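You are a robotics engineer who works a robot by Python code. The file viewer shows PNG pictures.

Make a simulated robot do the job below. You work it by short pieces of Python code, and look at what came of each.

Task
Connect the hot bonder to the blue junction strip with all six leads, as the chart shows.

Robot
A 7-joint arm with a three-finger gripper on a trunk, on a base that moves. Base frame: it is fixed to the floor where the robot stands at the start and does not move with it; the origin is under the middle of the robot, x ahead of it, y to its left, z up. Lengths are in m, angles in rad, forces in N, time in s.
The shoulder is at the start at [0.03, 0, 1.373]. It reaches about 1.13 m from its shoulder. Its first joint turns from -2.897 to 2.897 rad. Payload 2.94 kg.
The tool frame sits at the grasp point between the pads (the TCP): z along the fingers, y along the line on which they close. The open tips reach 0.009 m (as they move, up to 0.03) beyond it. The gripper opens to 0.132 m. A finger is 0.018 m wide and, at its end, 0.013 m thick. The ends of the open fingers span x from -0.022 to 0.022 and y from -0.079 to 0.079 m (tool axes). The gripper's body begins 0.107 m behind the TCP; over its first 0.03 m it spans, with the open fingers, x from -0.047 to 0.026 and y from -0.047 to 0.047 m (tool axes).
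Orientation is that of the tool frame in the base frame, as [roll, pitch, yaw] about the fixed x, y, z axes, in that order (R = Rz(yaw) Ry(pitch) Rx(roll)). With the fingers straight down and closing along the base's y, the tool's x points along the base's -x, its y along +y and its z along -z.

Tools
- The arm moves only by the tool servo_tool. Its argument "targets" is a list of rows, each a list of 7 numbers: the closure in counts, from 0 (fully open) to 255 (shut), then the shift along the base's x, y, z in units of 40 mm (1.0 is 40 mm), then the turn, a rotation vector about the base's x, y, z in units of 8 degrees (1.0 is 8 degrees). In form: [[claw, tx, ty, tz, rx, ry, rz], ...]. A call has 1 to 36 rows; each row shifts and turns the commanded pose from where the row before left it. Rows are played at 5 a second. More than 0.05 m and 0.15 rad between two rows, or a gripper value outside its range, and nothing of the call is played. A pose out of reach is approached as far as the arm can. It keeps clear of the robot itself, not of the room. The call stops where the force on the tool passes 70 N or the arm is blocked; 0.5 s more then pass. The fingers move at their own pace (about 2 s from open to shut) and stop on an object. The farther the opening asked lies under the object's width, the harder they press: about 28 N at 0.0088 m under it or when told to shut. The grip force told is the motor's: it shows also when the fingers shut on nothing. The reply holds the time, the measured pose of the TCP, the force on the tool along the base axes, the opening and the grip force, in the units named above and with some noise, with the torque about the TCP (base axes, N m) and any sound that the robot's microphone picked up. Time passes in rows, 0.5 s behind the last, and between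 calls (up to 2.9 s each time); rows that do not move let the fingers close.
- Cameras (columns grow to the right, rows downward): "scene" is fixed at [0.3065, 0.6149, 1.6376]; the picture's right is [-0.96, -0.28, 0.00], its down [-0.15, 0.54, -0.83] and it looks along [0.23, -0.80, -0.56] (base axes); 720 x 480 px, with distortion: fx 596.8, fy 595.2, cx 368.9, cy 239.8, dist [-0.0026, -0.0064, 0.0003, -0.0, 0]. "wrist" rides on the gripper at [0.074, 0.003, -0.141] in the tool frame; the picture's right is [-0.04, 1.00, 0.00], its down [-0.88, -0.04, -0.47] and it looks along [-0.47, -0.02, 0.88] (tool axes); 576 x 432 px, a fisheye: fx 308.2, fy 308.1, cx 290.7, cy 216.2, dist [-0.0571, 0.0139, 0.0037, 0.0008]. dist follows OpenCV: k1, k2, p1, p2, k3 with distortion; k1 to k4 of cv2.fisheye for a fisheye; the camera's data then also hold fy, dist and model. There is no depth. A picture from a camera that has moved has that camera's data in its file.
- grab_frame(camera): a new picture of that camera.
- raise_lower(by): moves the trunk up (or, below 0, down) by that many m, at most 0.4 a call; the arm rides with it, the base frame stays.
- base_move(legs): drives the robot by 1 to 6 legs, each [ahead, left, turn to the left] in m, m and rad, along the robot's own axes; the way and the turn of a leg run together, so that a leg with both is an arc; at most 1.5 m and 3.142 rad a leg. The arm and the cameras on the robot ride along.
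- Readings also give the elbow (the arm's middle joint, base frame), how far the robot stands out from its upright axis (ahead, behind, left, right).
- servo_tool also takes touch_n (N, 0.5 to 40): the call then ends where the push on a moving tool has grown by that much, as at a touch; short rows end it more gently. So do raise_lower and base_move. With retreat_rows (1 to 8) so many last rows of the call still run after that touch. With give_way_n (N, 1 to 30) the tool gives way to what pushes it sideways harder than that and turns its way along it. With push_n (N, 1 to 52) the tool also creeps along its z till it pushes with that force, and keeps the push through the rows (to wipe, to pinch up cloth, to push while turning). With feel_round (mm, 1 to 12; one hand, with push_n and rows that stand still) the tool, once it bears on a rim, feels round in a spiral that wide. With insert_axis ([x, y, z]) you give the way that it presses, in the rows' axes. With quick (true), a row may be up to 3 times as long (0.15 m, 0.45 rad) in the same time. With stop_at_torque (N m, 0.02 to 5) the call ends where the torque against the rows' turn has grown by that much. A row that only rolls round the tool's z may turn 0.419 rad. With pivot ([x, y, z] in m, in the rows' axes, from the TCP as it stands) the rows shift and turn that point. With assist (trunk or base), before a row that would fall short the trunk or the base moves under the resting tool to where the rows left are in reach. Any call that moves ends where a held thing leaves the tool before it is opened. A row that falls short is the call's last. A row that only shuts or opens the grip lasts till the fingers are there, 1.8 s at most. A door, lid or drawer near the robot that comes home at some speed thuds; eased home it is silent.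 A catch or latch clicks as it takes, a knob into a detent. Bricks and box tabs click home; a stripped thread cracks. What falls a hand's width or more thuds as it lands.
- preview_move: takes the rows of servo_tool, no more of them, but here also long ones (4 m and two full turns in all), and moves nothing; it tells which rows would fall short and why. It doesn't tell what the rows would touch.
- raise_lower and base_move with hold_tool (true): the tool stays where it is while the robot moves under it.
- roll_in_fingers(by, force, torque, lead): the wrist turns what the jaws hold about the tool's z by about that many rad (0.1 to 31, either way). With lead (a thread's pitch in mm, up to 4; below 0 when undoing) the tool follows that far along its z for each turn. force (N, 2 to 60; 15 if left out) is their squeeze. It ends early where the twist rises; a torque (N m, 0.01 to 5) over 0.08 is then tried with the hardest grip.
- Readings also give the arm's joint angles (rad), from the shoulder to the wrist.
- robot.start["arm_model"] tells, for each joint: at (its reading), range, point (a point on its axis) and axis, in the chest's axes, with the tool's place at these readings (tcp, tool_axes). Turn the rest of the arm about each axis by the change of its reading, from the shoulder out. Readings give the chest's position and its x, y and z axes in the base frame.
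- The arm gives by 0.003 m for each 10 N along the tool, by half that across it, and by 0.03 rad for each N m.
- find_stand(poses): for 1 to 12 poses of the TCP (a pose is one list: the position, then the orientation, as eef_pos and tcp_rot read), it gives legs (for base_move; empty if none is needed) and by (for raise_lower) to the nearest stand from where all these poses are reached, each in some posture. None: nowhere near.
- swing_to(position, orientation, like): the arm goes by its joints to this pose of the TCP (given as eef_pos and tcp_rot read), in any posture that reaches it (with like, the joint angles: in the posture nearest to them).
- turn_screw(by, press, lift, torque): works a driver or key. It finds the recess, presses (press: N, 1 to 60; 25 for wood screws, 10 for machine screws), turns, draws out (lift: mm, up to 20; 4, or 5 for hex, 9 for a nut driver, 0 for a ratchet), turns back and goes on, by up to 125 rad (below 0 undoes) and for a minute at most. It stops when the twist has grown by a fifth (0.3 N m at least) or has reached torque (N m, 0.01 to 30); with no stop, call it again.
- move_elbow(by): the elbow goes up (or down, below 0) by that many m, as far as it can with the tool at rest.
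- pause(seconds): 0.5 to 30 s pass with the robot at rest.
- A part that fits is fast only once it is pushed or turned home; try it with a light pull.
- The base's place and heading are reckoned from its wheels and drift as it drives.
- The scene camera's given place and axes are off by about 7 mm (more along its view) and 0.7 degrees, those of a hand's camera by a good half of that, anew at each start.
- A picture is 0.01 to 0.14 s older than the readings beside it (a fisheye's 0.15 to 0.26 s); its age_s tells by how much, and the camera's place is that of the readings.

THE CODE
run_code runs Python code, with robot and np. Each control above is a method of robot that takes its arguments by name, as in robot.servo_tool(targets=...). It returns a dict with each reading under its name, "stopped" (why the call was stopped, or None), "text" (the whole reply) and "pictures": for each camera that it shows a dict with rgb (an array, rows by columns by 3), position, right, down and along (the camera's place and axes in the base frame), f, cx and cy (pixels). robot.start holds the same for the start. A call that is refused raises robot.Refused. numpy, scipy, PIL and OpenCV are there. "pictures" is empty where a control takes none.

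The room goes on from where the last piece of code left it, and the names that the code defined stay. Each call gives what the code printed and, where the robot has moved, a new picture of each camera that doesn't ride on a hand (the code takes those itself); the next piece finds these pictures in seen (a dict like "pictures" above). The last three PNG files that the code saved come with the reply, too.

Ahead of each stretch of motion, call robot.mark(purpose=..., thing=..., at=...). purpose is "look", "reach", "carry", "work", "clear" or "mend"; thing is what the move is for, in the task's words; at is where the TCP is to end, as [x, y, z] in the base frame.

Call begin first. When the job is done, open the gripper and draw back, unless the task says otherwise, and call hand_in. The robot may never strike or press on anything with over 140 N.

Request:
begin()

```text
The code runs in /workdir/runs/start0.
clock: 0.0
eef_pos: [-0.2353, -0.4364, 1.1948]
tcp_rot: [3.139, 0.001, 3.141]
wrist_force: [0.2, -0.1, -0.2]
torque: [-0.02, 0.01, -0.04]
opening: 0.1319
finger_force: 0.0
joint angles: [2.117, 0.073, 0.642, 1.676, 0.0, 0.75, -2.117]
elbow: [-0.0723, -0.1661, 1.737]
trunk travel left (down, up): [-0.437, 0.103]
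robot x, y, heading: [-0.0044, 0.003, 0.005]
stands out: [0.27, 0.331, 0.27, 0.524]
chest position: [-0.0013, -0.0032, 1.3709]
chest axes: [[1.0, 0.0, 0.0014], [0.0, 1.0, 0.0022], [-0.0014, -0.0022, 1.0]]
at 0 s; pictures: scene
```

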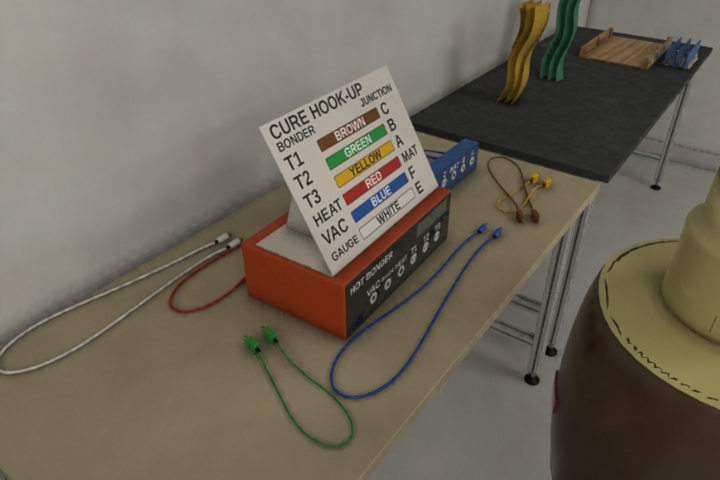

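```python
from PIL import Image
import cv2, json
print(robot.start.keys())
print({k:v for k,v in robot.start.items() if k not in('pictures','text')})
s=robot.grab_frame(camera='scene'); w=robot.grab_frame(camera='wrist')
print(s.keys())
ps=s['pictures']['scene']; pw=w['pictures']['wrist']
print({k:v for k,v in ps.items() if k!='rgb'}); print({k:v for k,v in pw.items() if k!='rgb'})
Image.fromarray(ps['rgb']).resize((2160,1440),Image.LANCZOS).save('s.png')
Image.fromarray(pw['rgb']).resize((1152,864),Image.LANCZOS).save('w.png')
```

```text
dict_keys(['stopped', 'text', 'clock', 'eef_pos', 'tcp_rot', 'wrist_force', 'torque', 'opening', 'finger_force', 'joint angles', 'elbow', 'trunk travel left (down, up)', 'robot x, y, heading', 'stands out', 'chest position', 'chest axes', 'pictures', 'arm_model'])
{'stopped': None, 'clock': 0.0, 'eef_pos': [-0.2353, -0.4364, 1.1948], 'tcp_rot': [3.139, 0.001, 3.141], 'wrist_force': [0.2, -0.1, -0.2], 'torque': [-0.02, 0.01, -0.04], 'opening': 0.1319, 'finger_force': 0.0, 'joint angles': [2.117, 0.073, 0.642, 1.676, 0.0, 0.75, -2.117], 'elbow': [-0.0723, -0.1661, 1.737], 'trunk travel left (down, up)': [-0.437, 0.103], 'robot x, y, heading': [-0.0044, 0.003, 0.005], 'stands out': [0.27, 0.331, 0.27, 0.524], 'chest position': [-0.0013, -0.0032, 1.3709], 'chest axes': [[1.0, 0.0, 0.0014], [0.0, 1.0, 0.0022], [-0.0014, -0.0022, 1.0]], 'arm_model': {'at': [2.11708, 0.0733, 0.64141, 1.67464, 0.00035, 0.75102, -2.11726], 'range': [[-2.86234, 2.86234], [-1.46608, 2.05949], [-0.45379, 1.65806], [0.03491, 2.56563], [-2.86234, 2.86234], [-2.00713, 2.00713], [-3.00197, 3.00197]], 'point': [[0.0317, 0.0026, -0.177], [0.0319, 0.003, 0.001], [0.0237, -0.0105, 0.2241], [-0.0685, -0.1622, 0.3662], [-0.1313, -0.2654, 0.2984], [-0.2312, -0.4298, 0.094],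 [-0.2313, -0.43, 0.024]], 'axis': [[-0.0014, -0.0022, -1.0], [0.8545, -0.5195, 0.0], [0.8545, -0.5195, 0.0], [0.8545, -0.5195, 0.0], [-0.3559, -0.5855, -0.7284], [0.8544, -0.5196, 0.0002], [-0.0019, -0.0034, -1.0]], 'slides': [False, False, False, False, False, False, False], 'tcp': [-0.2317, -0.4307, -0.174], 'tool_axes': [[-1.0, -0.0001, 0.0019], [-0.0001, 1.0, -0.0034], [-0.0019, -0.0034, -1.0]]}}
dict_keys(['stopped', 'text', 'taken', 'pictures'])
{'position': array([0.3065, 0.6149, 1.6376]), 'right': array([-0.961 , -0.2767,  0.    ]), 'down': array([-0.155 ,  0.5385, -0.8283]), 'along': array([ 0.2292, -0.7959, -0.5603]), 'f': 596.8, 'cx': 368.9, 'cy': 239.8, 'fy': 595.2, 'dist': array([-0.0026, -0.0064,  0.0003, -0.    ,  0.    ]), 'model': 'radial', 'age_s': 0.11}
{'position': array([-0.3088, -0.4328,  1.3356]), 'right': array([0.0441, 0.9991, 0.0011]), 'down': array([ 0.8785, -0.0392,  0.4762]), 'along': array([ 0.4758, -0.0201, -0.8793]), 'f': 308.2, 'cx': 290.7, 'cy': 216.2, 'fy': 308.1, 'dist': array([-0.0571,  0.0139,  0.0037,  0.0008]), 'model': 'fisheye', 'age_s': 0.197}
at 0 s; pictures: w.png
```

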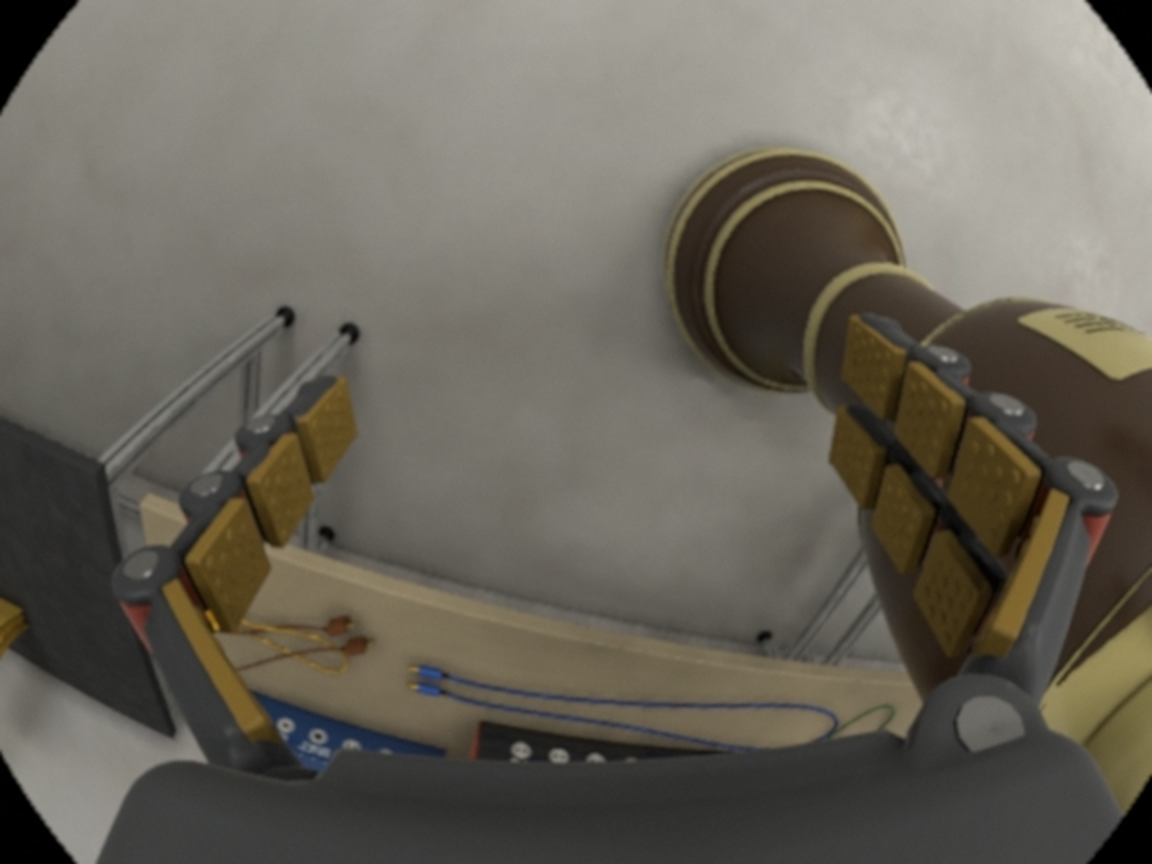

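View /workdir/runs/start0/s.png

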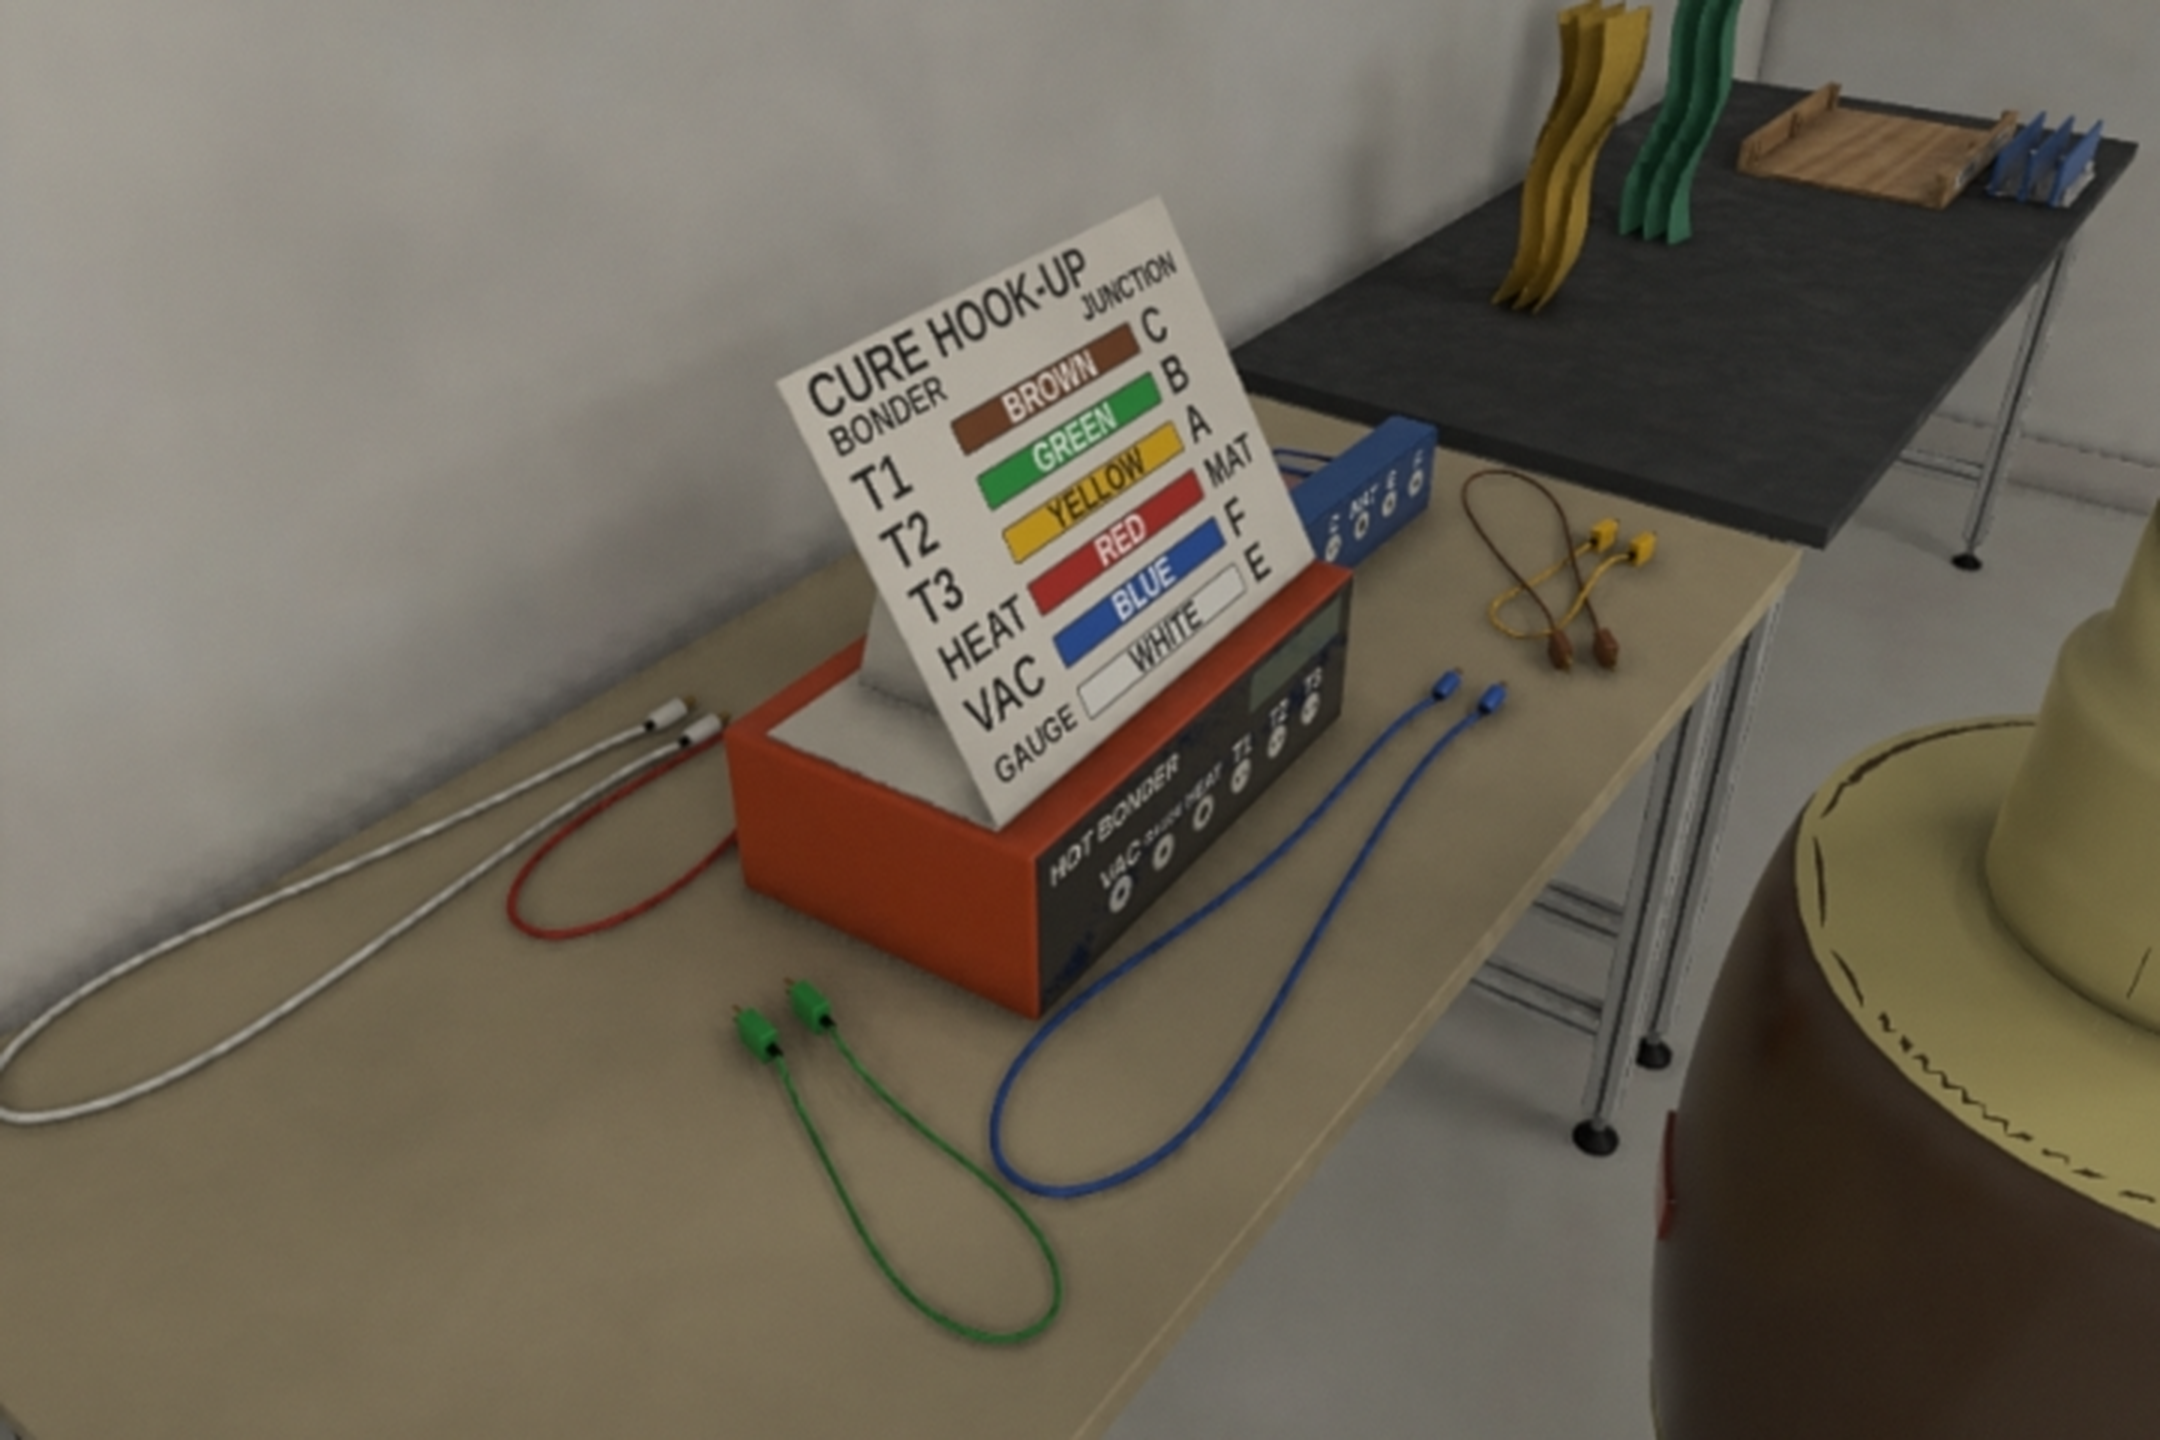

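```python
from scipy.spatial.transform import Rotation as Rot
from scipy.optimize import least_squares
np.set_printoptions(precision=4,suppress=True,linewidth=150)
def camR(p): 
    M=np.array([p['right'],p['down'],p['along']],float).T
    u,_,vt=np.linalg.svd(M); return u@vt
def Kof(p): return np.array([[p['f'],0,p['cx']],[0,p['fy'],p['cy']],[0,0,1.]])
def ray(p,uv):
    uv=np.array(uv,float).reshape(-1,1,2)
    if p['model']=='fisheye':
        x=(uv[:,0,0]-p['cx'])/p['f']; y=(uv[:,0,1]-p['cy'])/p['fy']; td=np.hypot(x,y)+1e-12; t=td.copy(); k=p['dist']
        for _ in range(20):
            t=t-(t*(1+k[0]*t**2+k[1]*t**4+k[2]*t**6+k[3]*t**8)-td)/(1+3*k[0]*t**2+5*k[1]*t**4+7*k[2]*t**6+9*k[3]*t**8)
        d=np.stack([np.sin(t)*x/td,np.sin(t)*y/td,np.cos(t)],1)
    else:
        n=cv2.undistortPoints(uv,Kof(p),np.array(p['dist'],float))[:,0]
        d=np.c_[n,np.ones(len(n))]; d/=np.linalg.norm(d,axis=1)[:,None]
    d=d@camR(p).T
    return d[0] if len(d)==1 else d
def proj(p,X):
    X=np.array(X,float).reshape(-1,3); c=(X-p['position'])@camR(p)
    if p['model']=='fisheye':
        r=np.hypot(c[:,0],c[:,1])+1e-12; t=np.arctan2(r,c[:,2]); k=p['dist']
        td=t*(1+k[0]*t**2+k[1]*t**4+k[2]*t**6+k[3]*t**8)
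        o=np.stack([p['cx']+p['f']*td*c[:,0]/r,p['cy']+p['fy']*td*c[:,1]/r],1)
    else:
        o=cv2.projectPoints(c,np.zeros(3),np.zeros(3),Kof(p),np.array(p['dist'],float))[0][:,0]
    return o[0] if len(o)==1 else o
def onz(p,uv,z):
    d=ray(p,uv); return p['position']+d*(z-p['position'][2])/d[2]
def tri(obs):
    A=np.zeros((3,3));b=np.zeros(3)
    for p,uv in obs:
        d=ray(p,uv); M=np.eye(3)-np.outer(d,d); A+=M; b+=M@p['position']
    X=np.linalg.solve(A,b)
    return X,[np.round(proj(p,X)-np.array(uv),1) for p,uv in obs]
def up(u,v,k): return ((u+.5)/k-.5,(v+.5)/k-.5)
def crop(p,box,k,name,grid=10,gain=1.0):
    from PIL import ImageDraw
    im=p['rgb'] if isinstance(p,dict) else p
    im=np.clip(im.astype(float)*gain,0,255).astype(np.uint8)
    x0,y0,x1,y1=box
    I=Image.fromarray(im).crop(box).resize(((x1-x0)*k,(y1-y0)*k),Image.BICUBIC)
    D=ImageDraw.Draw(I)
    if grid:
        for x in range((x0//grid+1)*grid,x1,grid):
            X=(x-x0+.5)*k; D.line([X,0,X,8],fill=(255,255,0)); D.text((X+2,8),str(x),fill=(255,255,0))
        for y in range((y0//grid+1)*grid,y1,grid):
            Y=(y-y0+.5)*k; D.line([0,Y,8,Y],fill=(255,255,0)); D.text((10,Y-5),str(y),fill=(255,255,0))
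    if name: I.save(name)
    return I
def avg(cam,n=6):
    L=[robot.grab_frame(camera=cam)['pictures'][cam] for _ in range(n)]
    p=dict(L[-1]); p['rgb']=np.mean([l['rgb'] for l in L],0).round().astype(np.uint8)
    for k in('position','right','down','along'): p[k]=np.mean([l[k] for l in L],0)
    return p
S0=avg('scene',8); W0=avg('wrist',8)
for nm,a,b in [('blue1',(1448,685),(430,690)),('blue2',(1493,698),(430,673)),('br1',(1560,650),(355,647)),('br2',(1605,648),(338,626)),('T3',(1310,710),(520,750)),('T2',(1276,742),(559,757)),('F',(1416,483),(286,725)),('E',(1389,503),(318,736)),('tablecorner',(1800,550),(150,495))]:
    print(nm,*tri([(S0,up(*a,3)),(W0,up(*b,2))]))
crop(S0,(400,120,600,280),6,'a.png',gain=1.3); crop(W0,(60,270,340,400),5,'b.png',gain=1.3)
```

```text
blue1 [ 0.38   -0.6795  0.8149] [array([0.3, 1.2]), array([-0.5,  0.9])]
blue2 [ 0.3413 -0.671   0.814 ] [array([0.4, 1.2]), array([-0.6,  1. ])]
br1 [ 0.294  -0.7694  0.8122] [array([0.2, 0.7]), array([-0.3,  0.5])]
br2 [ 0.2559 -0.7841  0.8108] [array([0.3, 1.1]), array([-0.6,  0.9])]
T3 [ 0.4777 -0.5582  0.8513] [array([0.1, 0.5]), array([-0.2,  0.4])]
T2 [ 0.4936 -0.5021  0.8546] [array([0.2, 0.6]), array([-0.2,  0.4])]
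F [ 0.447  -0.9309  0.869 ] [array([0.4, 2.7]), array([-1.2,  1.9])]
E [ 0.4646 -0.8789  0.8704] [array([0.5, 2.9]), array([-1.2,  2. ])]
tablecorner [ 0.0756 -1.0634  0.7786] [array([1.3, 4.1]), array([-2.3,  3.5])]
at 0 s; pictures: a.png, b.png
```

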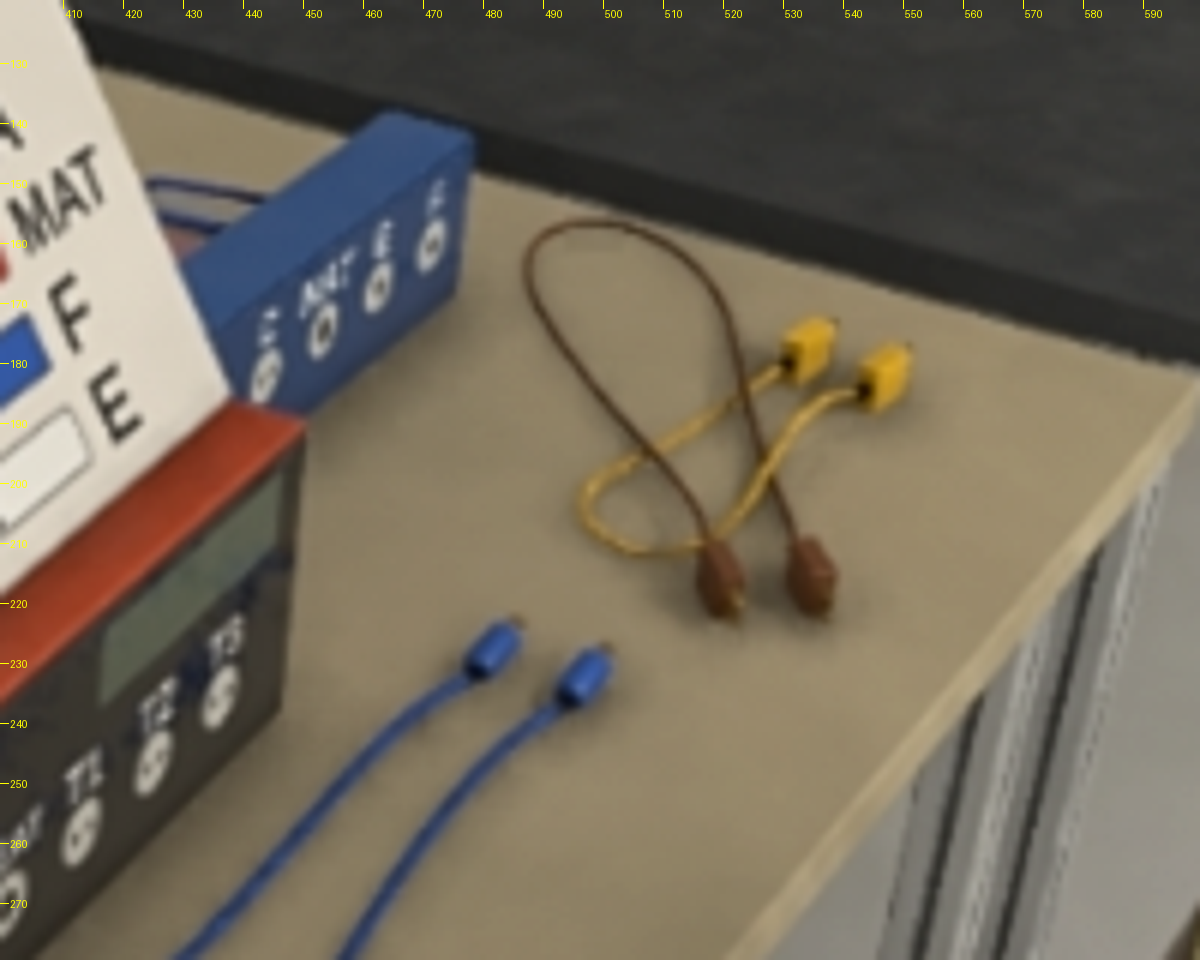

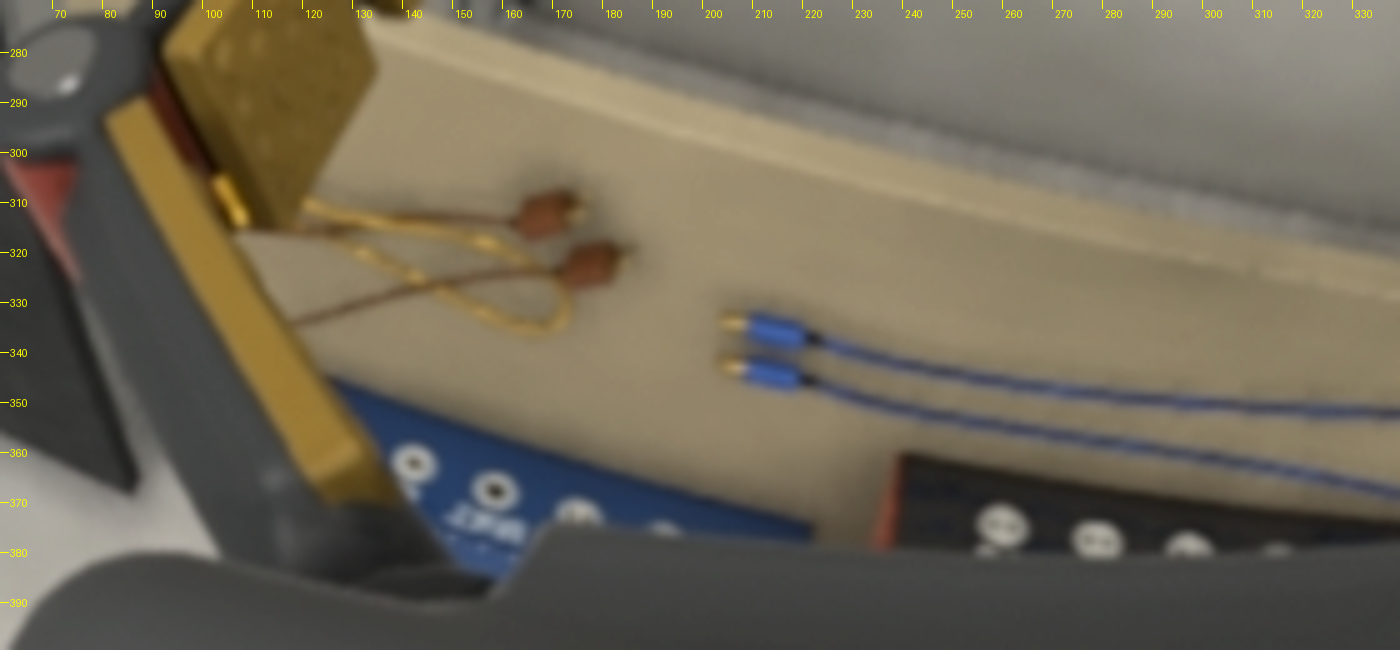

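```python
for nm,a,b in [('E',(462.3,167.3),(142.3,362.3)),('MAT',(453,174.5),(158.5,367.7)),('C',(443.7,182),(175,373)),('T3',(436.3,235.7),(260,374.5)),('T2',(425,246.5),(279,377.5)),('bcorner',(446,238),(239.5,360))]:
    print(nm,*tri([(S0,a),(W0,b)]))
def topdown(p,z,xr,yr,res,name,gain=1.3,step=0.1):
    from PIL import ImageDraw
    xs=np.arange(xr[1],xr[0],-res); ys=np.arange(yr[1],yr[0],-res)
    Y,X=np.meshgrid(ys,xs); P=np.stack([X.ravel(),Y.ravel(),np.full(X.size,z)],1)
    uv=proj(p,P).reshape(X.shape+(2,)).astype(np.float32)
    im=cv2.remap(np.clip(p['rgb']*gain,0,255).astype(np.uint8),uv[...,0],uv[...,1],cv2.INTER_CUBIC)
    I=Image.fromarray(im); D=ImageDraw.Draw(I)
    for x in np.arange(np.ceil(xr[0]/step)*step,xr[1],step):
        v=(xr[1]-x)/res; D.line([0,v,12,v],fill=(255,255,0)); D.text((14,v-5),'%.2f'%x,fill=(255,255,0))
        for y in np.arange(np.ceil(yr[0]/step)*step,yr[1],step):
            u=(yr[1]-y)/res; D.ellipse([u-1,v-1,u+1,v+1],fill=(255,255,0))
    for y in np.arange(np.ceil(yr[0]/step)*step,yr[1],step):
        u=(yr[1]-y)/res; D.line([u,0,u,12],fill=(255,255,0)); D.text((u+2,14),'%.2f'%y,fill=(255,255,0))
    if name: I.save(name)
    return I
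topdown(S0,0.80,(0,1.3),(-1.3,0.6),0.00125,'a.png')
crop(S0,(330,180,460,340),7,'b.png',gain=1.5); crop(S0,(190,215,310,375),7,'c.png',gain=1.5)
for nm,uv in [('bFL',(346,339)),('bFR',(446,238)),('bBL',(248,294)),('jFR',(475.5,168))]: print(nm,onz(S0,uv,0.80))
```

```text
E [ 0.4754 -0.9494  0.8434] [array([-0., -0.]), array([ 0., -0.])]
MAT [ 0.4934 -0.8946  0.8446] [array([0. , 0.1]), array([-0.1,  0.1])]
C [ 0.5103 -0.8396  0.8467] [array([0. , 0.1]), array([-0.1,  0.1])]
T3 [ 0.4775 -0.558   0.8519] [array([0.3, 1. ]), array([-0.4,  0.7])]
T2 [ 0.4934 -0.5035  0.8534] [array([0.4, 1.2]), array([-0.5,  0.8])]
bcorner [ 0.4623 -0.6211  0.8082] [array([0.2, 0.7]), array([-0.3,  0.5])]
bFL [ 0.5946 -0.2194  0.8   ]
bFR [ 0.4649 -0.6363  0.8   ]
bBL [ 0.8464 -0.2953  0.8   ]
jFR [ 0.4452 -1.0413  0.8   ]
at 0 s; pictures: a.png, b.png, c.png
```

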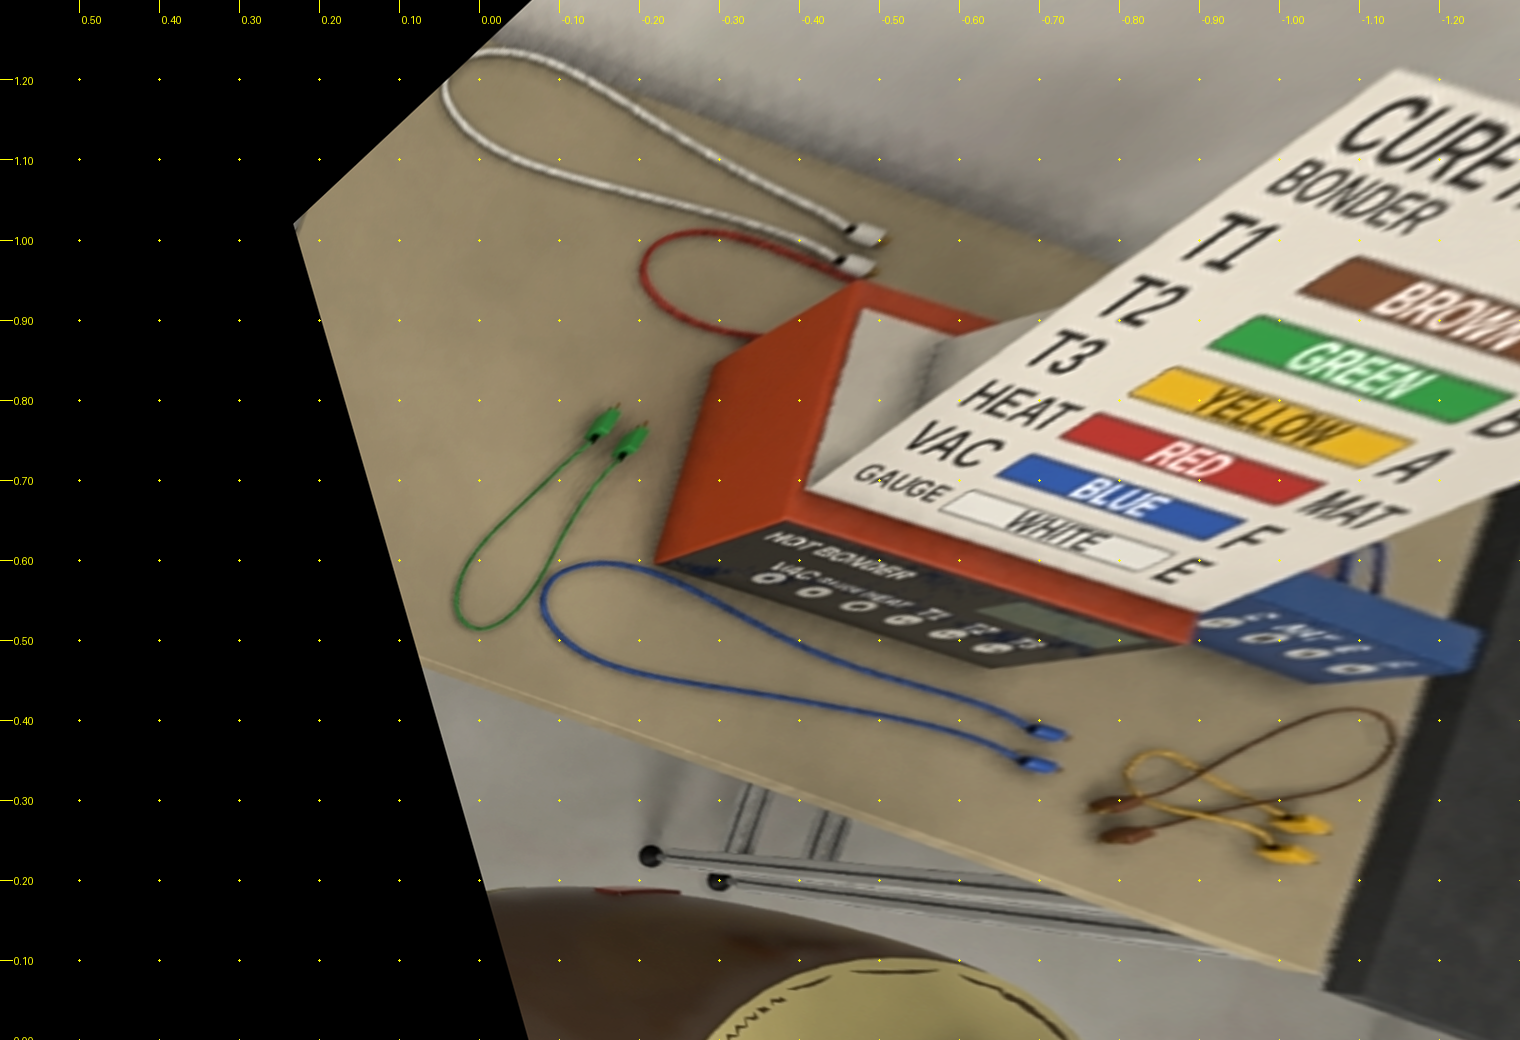

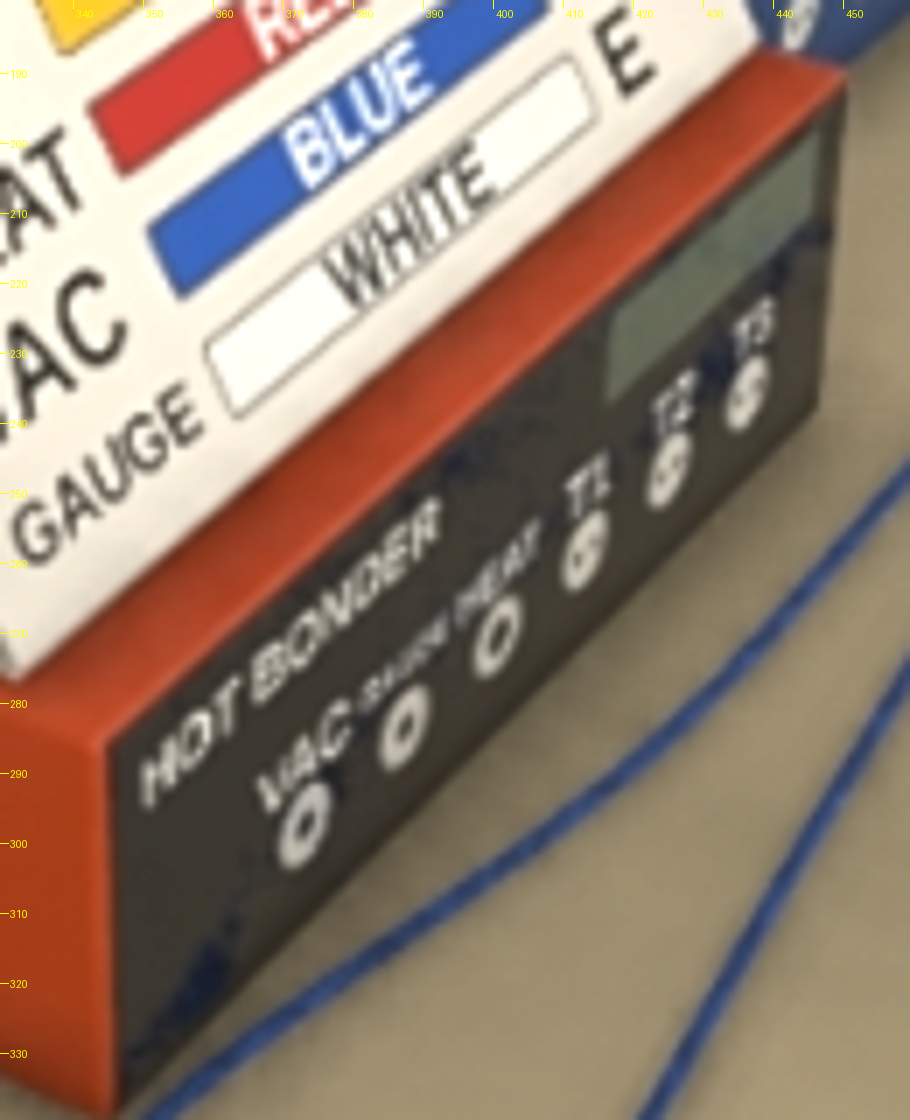

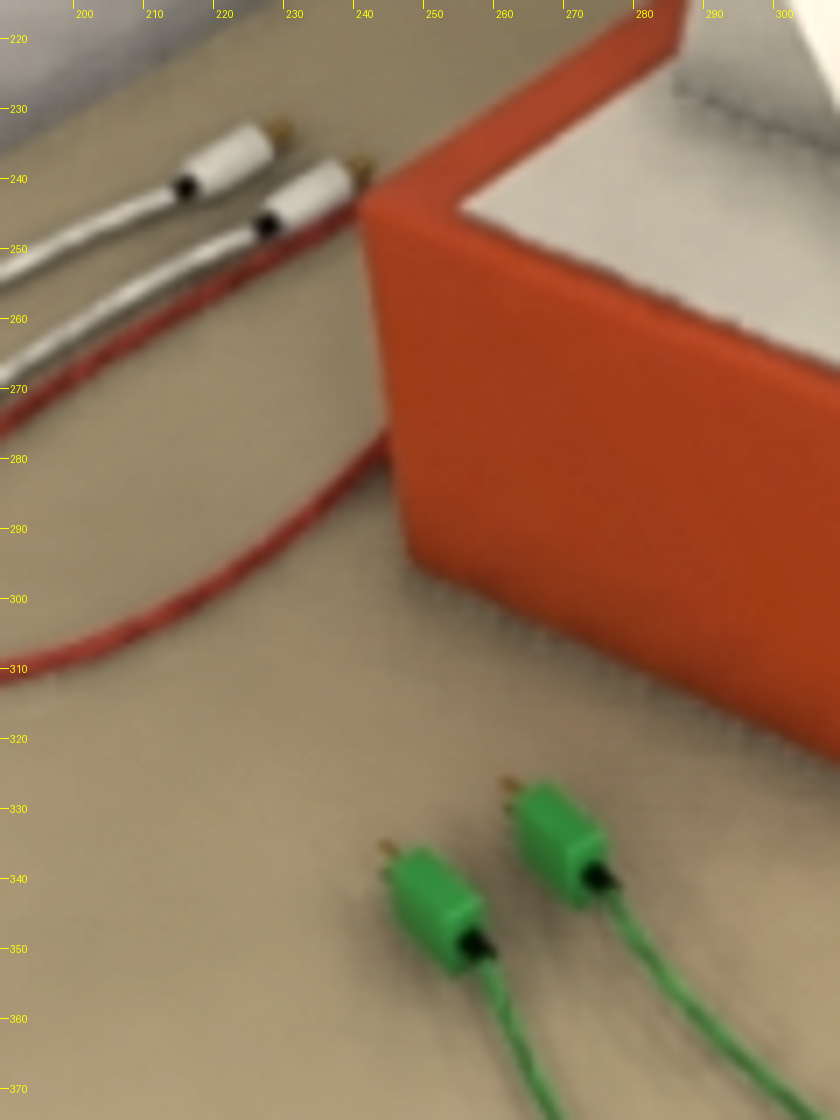

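```python
def sil(p,uv):
    d=ray(p,uv); o=p['position']; t=-(o[:2]@d[:2])/(d[:2]@d[:2]); X=o+t*d; return round(np.hypot(*X[:2]),3),round(X[2],3)
print([sil(S0,up(*a,3)) for a in [(1800,820),(1740,920),(1690,1060),(1660,1250),(1655,1400),(1990,850),(2070,630),(2130,570)]])
print([sil(W0,up(*a,2)) for a in [(790,390),(815,390),(860,520),(880,600),(920,690),(905,262),(935,290),(960,310),(1020,298),(1100,312),(870,180)]])
# bonder heights
def onplane(p,uv,P0,n):
    d=ray(p,uv); return p['position']+d*((np.array(P0)-p['position'])@n)/(d@n)
FL=onz(S0,(346,339),0.805); FR=onz(S0,(446,238),0.805); ev=(FL-FR)/np.linalg.norm(FL-FR); eu=np.array([ev[1],-ev[0],0]); print(FL,FR,np.degrees(np.arctan2(eu[1],eu[0])))
for nm,uv in [('topFL',(344.5,285.5)),('topFR',(450.5,190)),('VAC',(373,297.3)),('GAUGE',(387.3,283.5)),('HEAT',(400.5,270.3)),('T1',(413.2,258)),('T2',(425,246.5)),('T3',(436.3,235.7))]:
    print(nm,onplane(S0,uv,FL,eu))
c0=onz(S0,up(997,826,3),0.95); c1=onz(S0,up(1316,560,3),0.95); print(c0,c1)
print(onplane(S0,up(778,384,3),c0,ev),onplane(S0,up(1160,196,3),c1,ev))
for uv in [(1075,1440),(1500,935),(1800,550),(0,1030),(400,810),(850,550),(1260,395),(20,1440)]:
    X=onz(S0,up(*uv,3),0.805); print(uv,X,X@eu,X@ev)
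print(robot.find_stand.__doc__)
```

```text
[(np.float64(0.197), np.float64(1.187)), (np.float64(0.21), np.float64(1.131)), (np.float64(0.216), np.float64(1.046)), (np.float64(0.207), np.float64(0.915)), (np.float64(0.191), np.float64(0.796)), (np.float64(0.125), np.float64(1.187)), (np.float64(0.124), np.float64(1.291)), (np.float64(0.112), np.float64(1.32))]
[(np.float64(0.149), np.float64(0.478)), (np.float64(0.116), np.float64(0.511)), (np.float64(0.164), np.float64(0.819)), (np.float64(0.187), np.float64(0.944)), (np.float64(0.189), np.float64(1.063)), (np.float64(0.142), np.float64(0.51)), (np.float64(0.127), np.float64(0.61)), (np.float64(0.121), np.float64(0.681)), (np.float64(0.174), np.float64(0.798)), (np.float64(0.202), np.float64(0.932)), (np.float64(0.249), np.float64(0.4))]
[ 0.5929 -0.2144  0.805 ] [ 0.464  -0.6289  0.805 ] -17.277363434383798
topFL [ 0.5928 -0.2146  0.9413]
topFR [ 0.4635 -0.6306  0.9417]
VAC [ 0.5636 -0.3086  0.8447]
GAUGE [ 0.5469 -0.3623  0.8441]
HEAT [ 0.5306 -0.4148  0.8449]
T1 [ 0.5139 -0.4685  0.8445]
T2 [ 0.4974 -0.5213  0.8443]
T3 [ 0.4808 -0.5748  0.8435]
[ 0.6218 -0.2281  0.95  ] [ 0.4923 -0.6254  0.95  ]
[ 0.7627 -0.2719  1.2141] [ 0.6359 -0.6701  1.2143]
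(1075, 1440) [0.4781 0.0806 0.805 ] 0.43255681617566727 0.21895502506705142
(1500, 935) [ 0.3065 -0.3842  0.805 ] 0.4067546652562067 -0.2758599178306151
(1800, 550) [ 0.0854 -1.0365  0.805 ] 0.389334013057377 -0.9643547318678898
(0, 1030) [ 1.2502 -0.0129  0.805 ] 1.197580802090251 0.359003619364291
(400, 810) [ 1.1385 -0.2974  0.805 ] 1.1755089102969212 0.05414417295161652
(850, 550) [ 0.9679 -0.7821  0.805 ] 1.156526896168961 -0.4593258665368029
(1260, 395) [ 0.6638 -1.2515  0.805 ] 1.0055818039630626 -0.9978911496947191
(20, 1440) [1.0062 0.2337 0.805 ] 0.891382442588386 0.5219760624508688
None
at 0 s; pictures: none, as the robot has not moved
```

```python
from scipy.interpolate import CubicSpline, PchipInterpolator
from scipy.spatial.transform import Slerp
TH=np.radians(-17.3)
EU=np.array([np.cos(TH),np.sin(TH),0]); EV=np.array([-np.sin(TH),np.cos(TH),0]); EZ=np.array([0,0,1.])
TB=np.array([EU,EV,EZ]).T
def B(u,v,z): return TB@np.array([u,v,z],float)
def T(X): return np.array(X,float)@TB
def Rtool(psi,tilt=0,roll=0):
    # psi: table-frame heading of -tool x (deg); tilt: fingers lean forward; roll: about the heading axis
    return TB@Rot.from_euler('z',psi,degrees=True).as_matrix()@Rot.from_euler('x',roll,degrees=True).as_matrix()@Rot.from_euler('y',-tilt,degrees=True).as_matrix()@np.diag([-1.,1,-1])
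def angs(R):
    M=TB.T@R@np.diag([-1.,1,-1]); a=Rot.from_matrix(M).as_euler('ZXY',degrees=True); return np.array([a[0],-a[2],a[1]])
ST={'last':robot.start,'claw':0}; LOG=[]
def pose(r=None):
    r=r or ST['last']; return np.array(r['eef_pos'],float),Rot.from_euler('xyz',r['tcp_rot']).as_matrix()
def rep(r):
    ST['last']=r; LOG.append(r); p,R=pose(r)
    print('t=%.1f'%r['clock'],'tcp(T)',T(p),'ang',np.round(angs(R),1),'F(T)',np.round(T(r['wrist_force']),1),'tq',np.round(T(r['torque']),2),'open',r['opening'],'grip',r['finger_force'],'stop',r['stopped'],{k:v for k,v in r.items() if k not in robot.start})
    return r
AM=robot.start['arm_model']
def fk(q,r=None):
    r=r or ST['last']; Rm=np.eye(3); t=np.zeros(3); pts=[]
    for i in range(7):
        p=np.array(AM['point'][i]); pts.append(Rm@p+t); Ri=Rot.from_rotvec(np.array(AM['axis'][i])*(q[i]-AM['at'][i])).as_matrix()
        t=Rm@(p-Ri@p)+t; Rm=Rm@Ri
    pts.append(Rm@np.array(AM['tcp'])+t); C=np.array(r['chest axes']).T
    return np.array(pts)@C.T+np.array(r['chest position']), C@Rm@np.array(AM['tool_axes']).T
def drive(u,v,head=TH,**kw):
    x,y,h=ST['last']['robot x, y, heading']; D=B(u,v,0)[:2]-np.array([x,y]); th=head-h
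    a=-(h+th/2); d=np.array([[np.cos(a),-np.sin(a)],[np.sin(a),np.cos(a)]])@D/np.sinc(th/2/np.pi)
    r=robot.base_move(legs=[[float(d[0]),float(d[1]),float(th)]],**kw); rep(r); print('base',T(list(r['robot x, y, heading'][:2])+[0]),r['robot x, y, heading'][2]); return r
robot.mark(purpose='reach',thing='blue lead',at=[float(x) for x in B(0.565,-0.53,0.83)])
r=drive(0.12,-0.42); print(r['text'])
```

```text
t=3.3 tcp(T) [-0.1174 -0.8544  1.1942] ang [-0.9 -0.   0. ] F(T) [ 0.2  0.5 -0.4] tq [0.03 0.01 0.  ] open 0.1319 grip 0.0 stop None {}
base [ 0.1287 -0.4232  0.    ] -0.317
clock: 3.3
eef_pos: [-0.3662, -0.7808, 1.1942]
tcp_rot: [3.141, 0.0, 2.824]
wrist_force: [0.3, 0.4, -0.4]
torque: [0.03, 0.0, 0.0]
opening: 0.1319
finger_force: 0.0
joint angles: [2.119, 0.072, 0.641, 1.677, 0.002, 0.752, -2.121]
elbow: [-0.1276, -0.5781, 1.7394]
trunk travel left (down, up): [-0.437, 0.103]
robot x, y, heading: [-0.003, -0.4423, -0.317]
stands out: [0.27, 0.331, 0.27, 0.522]
chest position: [-0.01, -0.4425, 1.371]
chest axes: [[0.9508, -0.3097, 0.0016], [0.3097, 0.9508, 0.0013], [-0.0019, -0.0008, 1.0]]
at 3 s; pictures: scene
```

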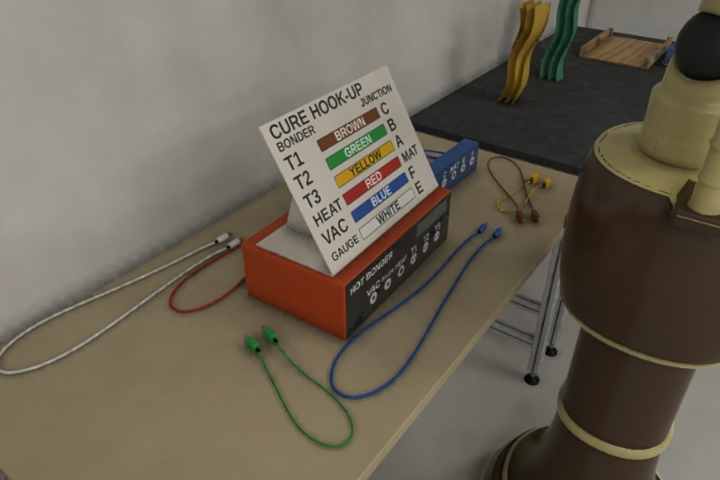

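```python
def plan(wps,claw=None,vmax=0.04,wmax=0.125,start=None,ramp=2.5,cwin=(0,1),minrows=1):
    # wps: list of (u,v,z,psi,tilt,roll) in the table frame; smooth rows from the present pose
    p0,R0=start if start is not None else pose()
    a0=angs(R0); W=[list(w)+[0]*(6-len(w)) for w in wps]
    a0[0]+=360*np.round((W[0][3]-a0[0])/360) if abs(W[0][3]-a0[0])>200 else 0
    W=np.array([list(T(p0))+list(a0)]+W,float)
    seg=np.maximum(np.linalg.norm(np.diff(W[:,:3],axis=0),axis=1)/vmax,np.radians(np.linalg.norm(np.diff(W[:,3:],axis=0),axis=1))/wmax)+1e-6
    s=np.r_[0,np.cumsum(seg)]; f=PchipInterpolator(s,W) if len(W)>2 else (lambda x: W[0]+np.outer(np.atleast_1d(x)/s[-1],W[1]-W[0]))
    ss=np.linspace(0,s[-1],600); Q=f(ss)
    c=np.r_[0,np.cumsum(np.maximum(np.linalg.norm(np.diff(Q[:,:3],axis=0),axis=1)/vmax,np.radians(np.linalg.norm(np.diff(Q[:,3:],axis=0),axis=1))/wmax)+1e-9)]
    n=max(minrows,1)
    while True:
        k=np.arange(n)+.5; w=np.minimum(1,np.minimum(k,n-k)/ramp+0.1) if ramp else np.ones(n)
        if w.sum()>=c[-1]: break
        n+=1
    Q=f(np.interp(np.cumsum(w)/w.sum()*c[-1],c,ss))
    rows=[];pp,RR=p0,R0; c0=ST['claw']; c1=c0 if claw is None else claw
    for i,q in enumerate(Q):
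        p=B(*q[:3]); R=Rtool(*q[3:]); fr=np.clip(((i+1)/n-cwin[0])/(cwin[1]-cwin[0]),0,1)
        rows.append([float(round(c0+(c1-c0)*fr,1))]+[float(x) for x in (p-pp)/0.04]+[float(x) for x in Rot.from_matrix(R@RR.T).as_rotvec()/np.radians(8)]); pp,RR=p,R
    return rows
def play(rows,**kw):
    for i in range(0,len(rows),36):
        r=robot.servo_tool(targets=rows[i:i+36],**kw); ST['claw']=rows[i:i+36][-1][0]; rep(r)
        if r['stopped']: print(r['text']); break
    return r
def prev(rows):
    for i in range(0,min(len(rows),36),36):
        r=robot.preview_move(targets=rows[:36]); print(len(rows),'rows:',r['text'])
VIEWS={}
def look(name,n=4):
    p=avg('wrist',n); p['tcp']=pose(); p['q']=ST['last']['joint angles']; p['open']=ST['last']['opening']; VIEWS[name]=p; return p
def show(p,name='w.png',k=2,gain=1.2): 
    h,w=p['rgb'].shape[:2]; return crop(p,(0,0,w,h),k,name,grid=50,gain=gain)
rows=plan([(0.15,-0.93,1.16,0),(0.40,-0.86,1.07,-5,5),(0.57,-0.72,0.96,-10,12)],vmax=0.045)
prev(rows)
r=play(rows); print(r['joint angles'])
p=look('v1'); show(p)
```

```text
20 rows: every row is in reach
t=8.5 tcp(T) [ 0.5715 -0.7212  0.9613] ang [-9.7 12.1  0.2] F(T) [0.4 0.7 0.2] tq [0. 0. 0.] open 0.1319 grip 0.0 stop None {"joints allow a turn about the tool's z of": [5.585, -2.269]}
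[0.665, 0.272, 1.04, 1.501, 0.648, 0.176, -1.14]
at 9 s; pictures: scene, w.png
```

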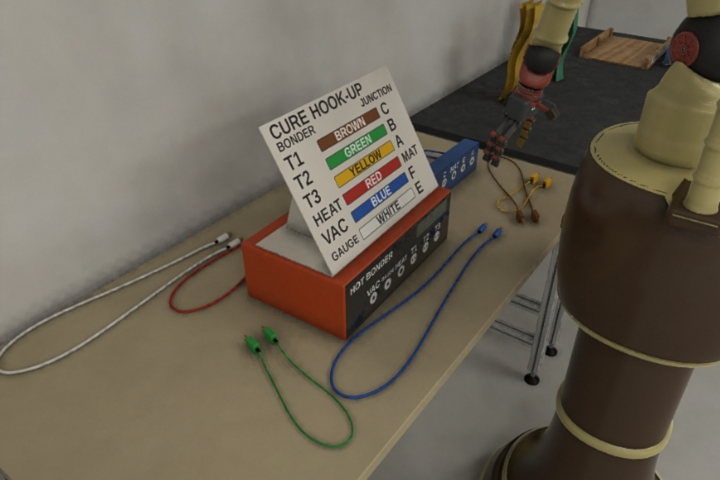

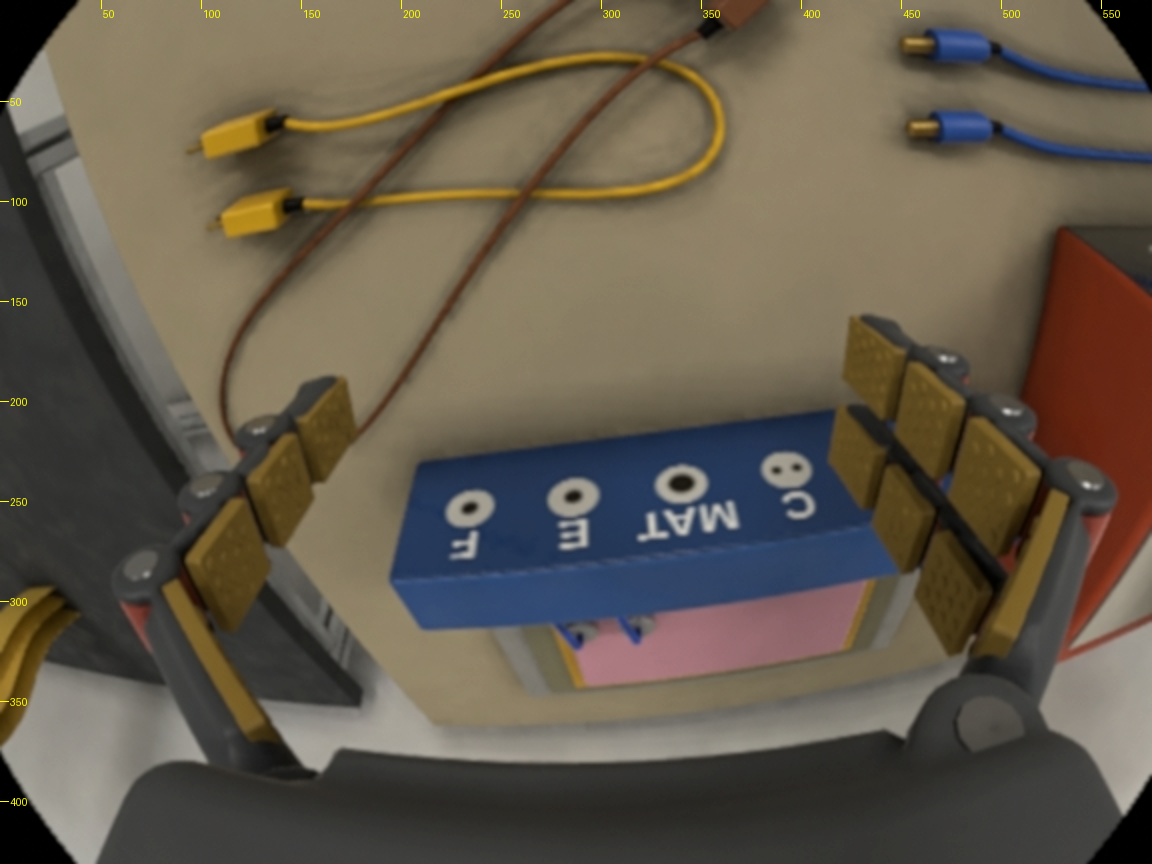

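```python
p=look('v1',12)
crop(p,(80,40,170,130),10,'a.png',gain=1.4); crop(p,(320,215,420,275),12,'b.png',gain=1.3); crop(p,(430,0,520,90),10,'c.png',gain=1.4)
print({k:v for k,v in p.items() if k!='rgb'})
```

```text
{'position': array([ 0.241 , -0.8094,  1.0853]), 'right': array([0.4916, 0.8707, 0.0131]), 'down': array([ 0.6595, -0.3821,  0.6473]), 'along': array([ 0.5687, -0.3096, -0.7621]), 'f': 308.2, 'cx': 290.7, 'cy': 216.2, 'fy': 308.1, 'dist': array([-0.0571,  0.0139,  0.0037,  0.0008]), 'model': 'fisheye', 'age_s': 0.2, 'tcp': (array([ 0.3312, -0.8585,  0.9613]), array([[-0.8711,  0.4536,  0.1882],
       [ 0.4442,  0.8912, -0.0919],
       [-0.2094,  0.0035, -0.9778]])), 'q': [0.665, 0.272, 1.04, 1.501, 0.648, 0.176, -1.14], 'open': 0.1319}
at 9 s; pictures: a.png, b.png, c.png
```

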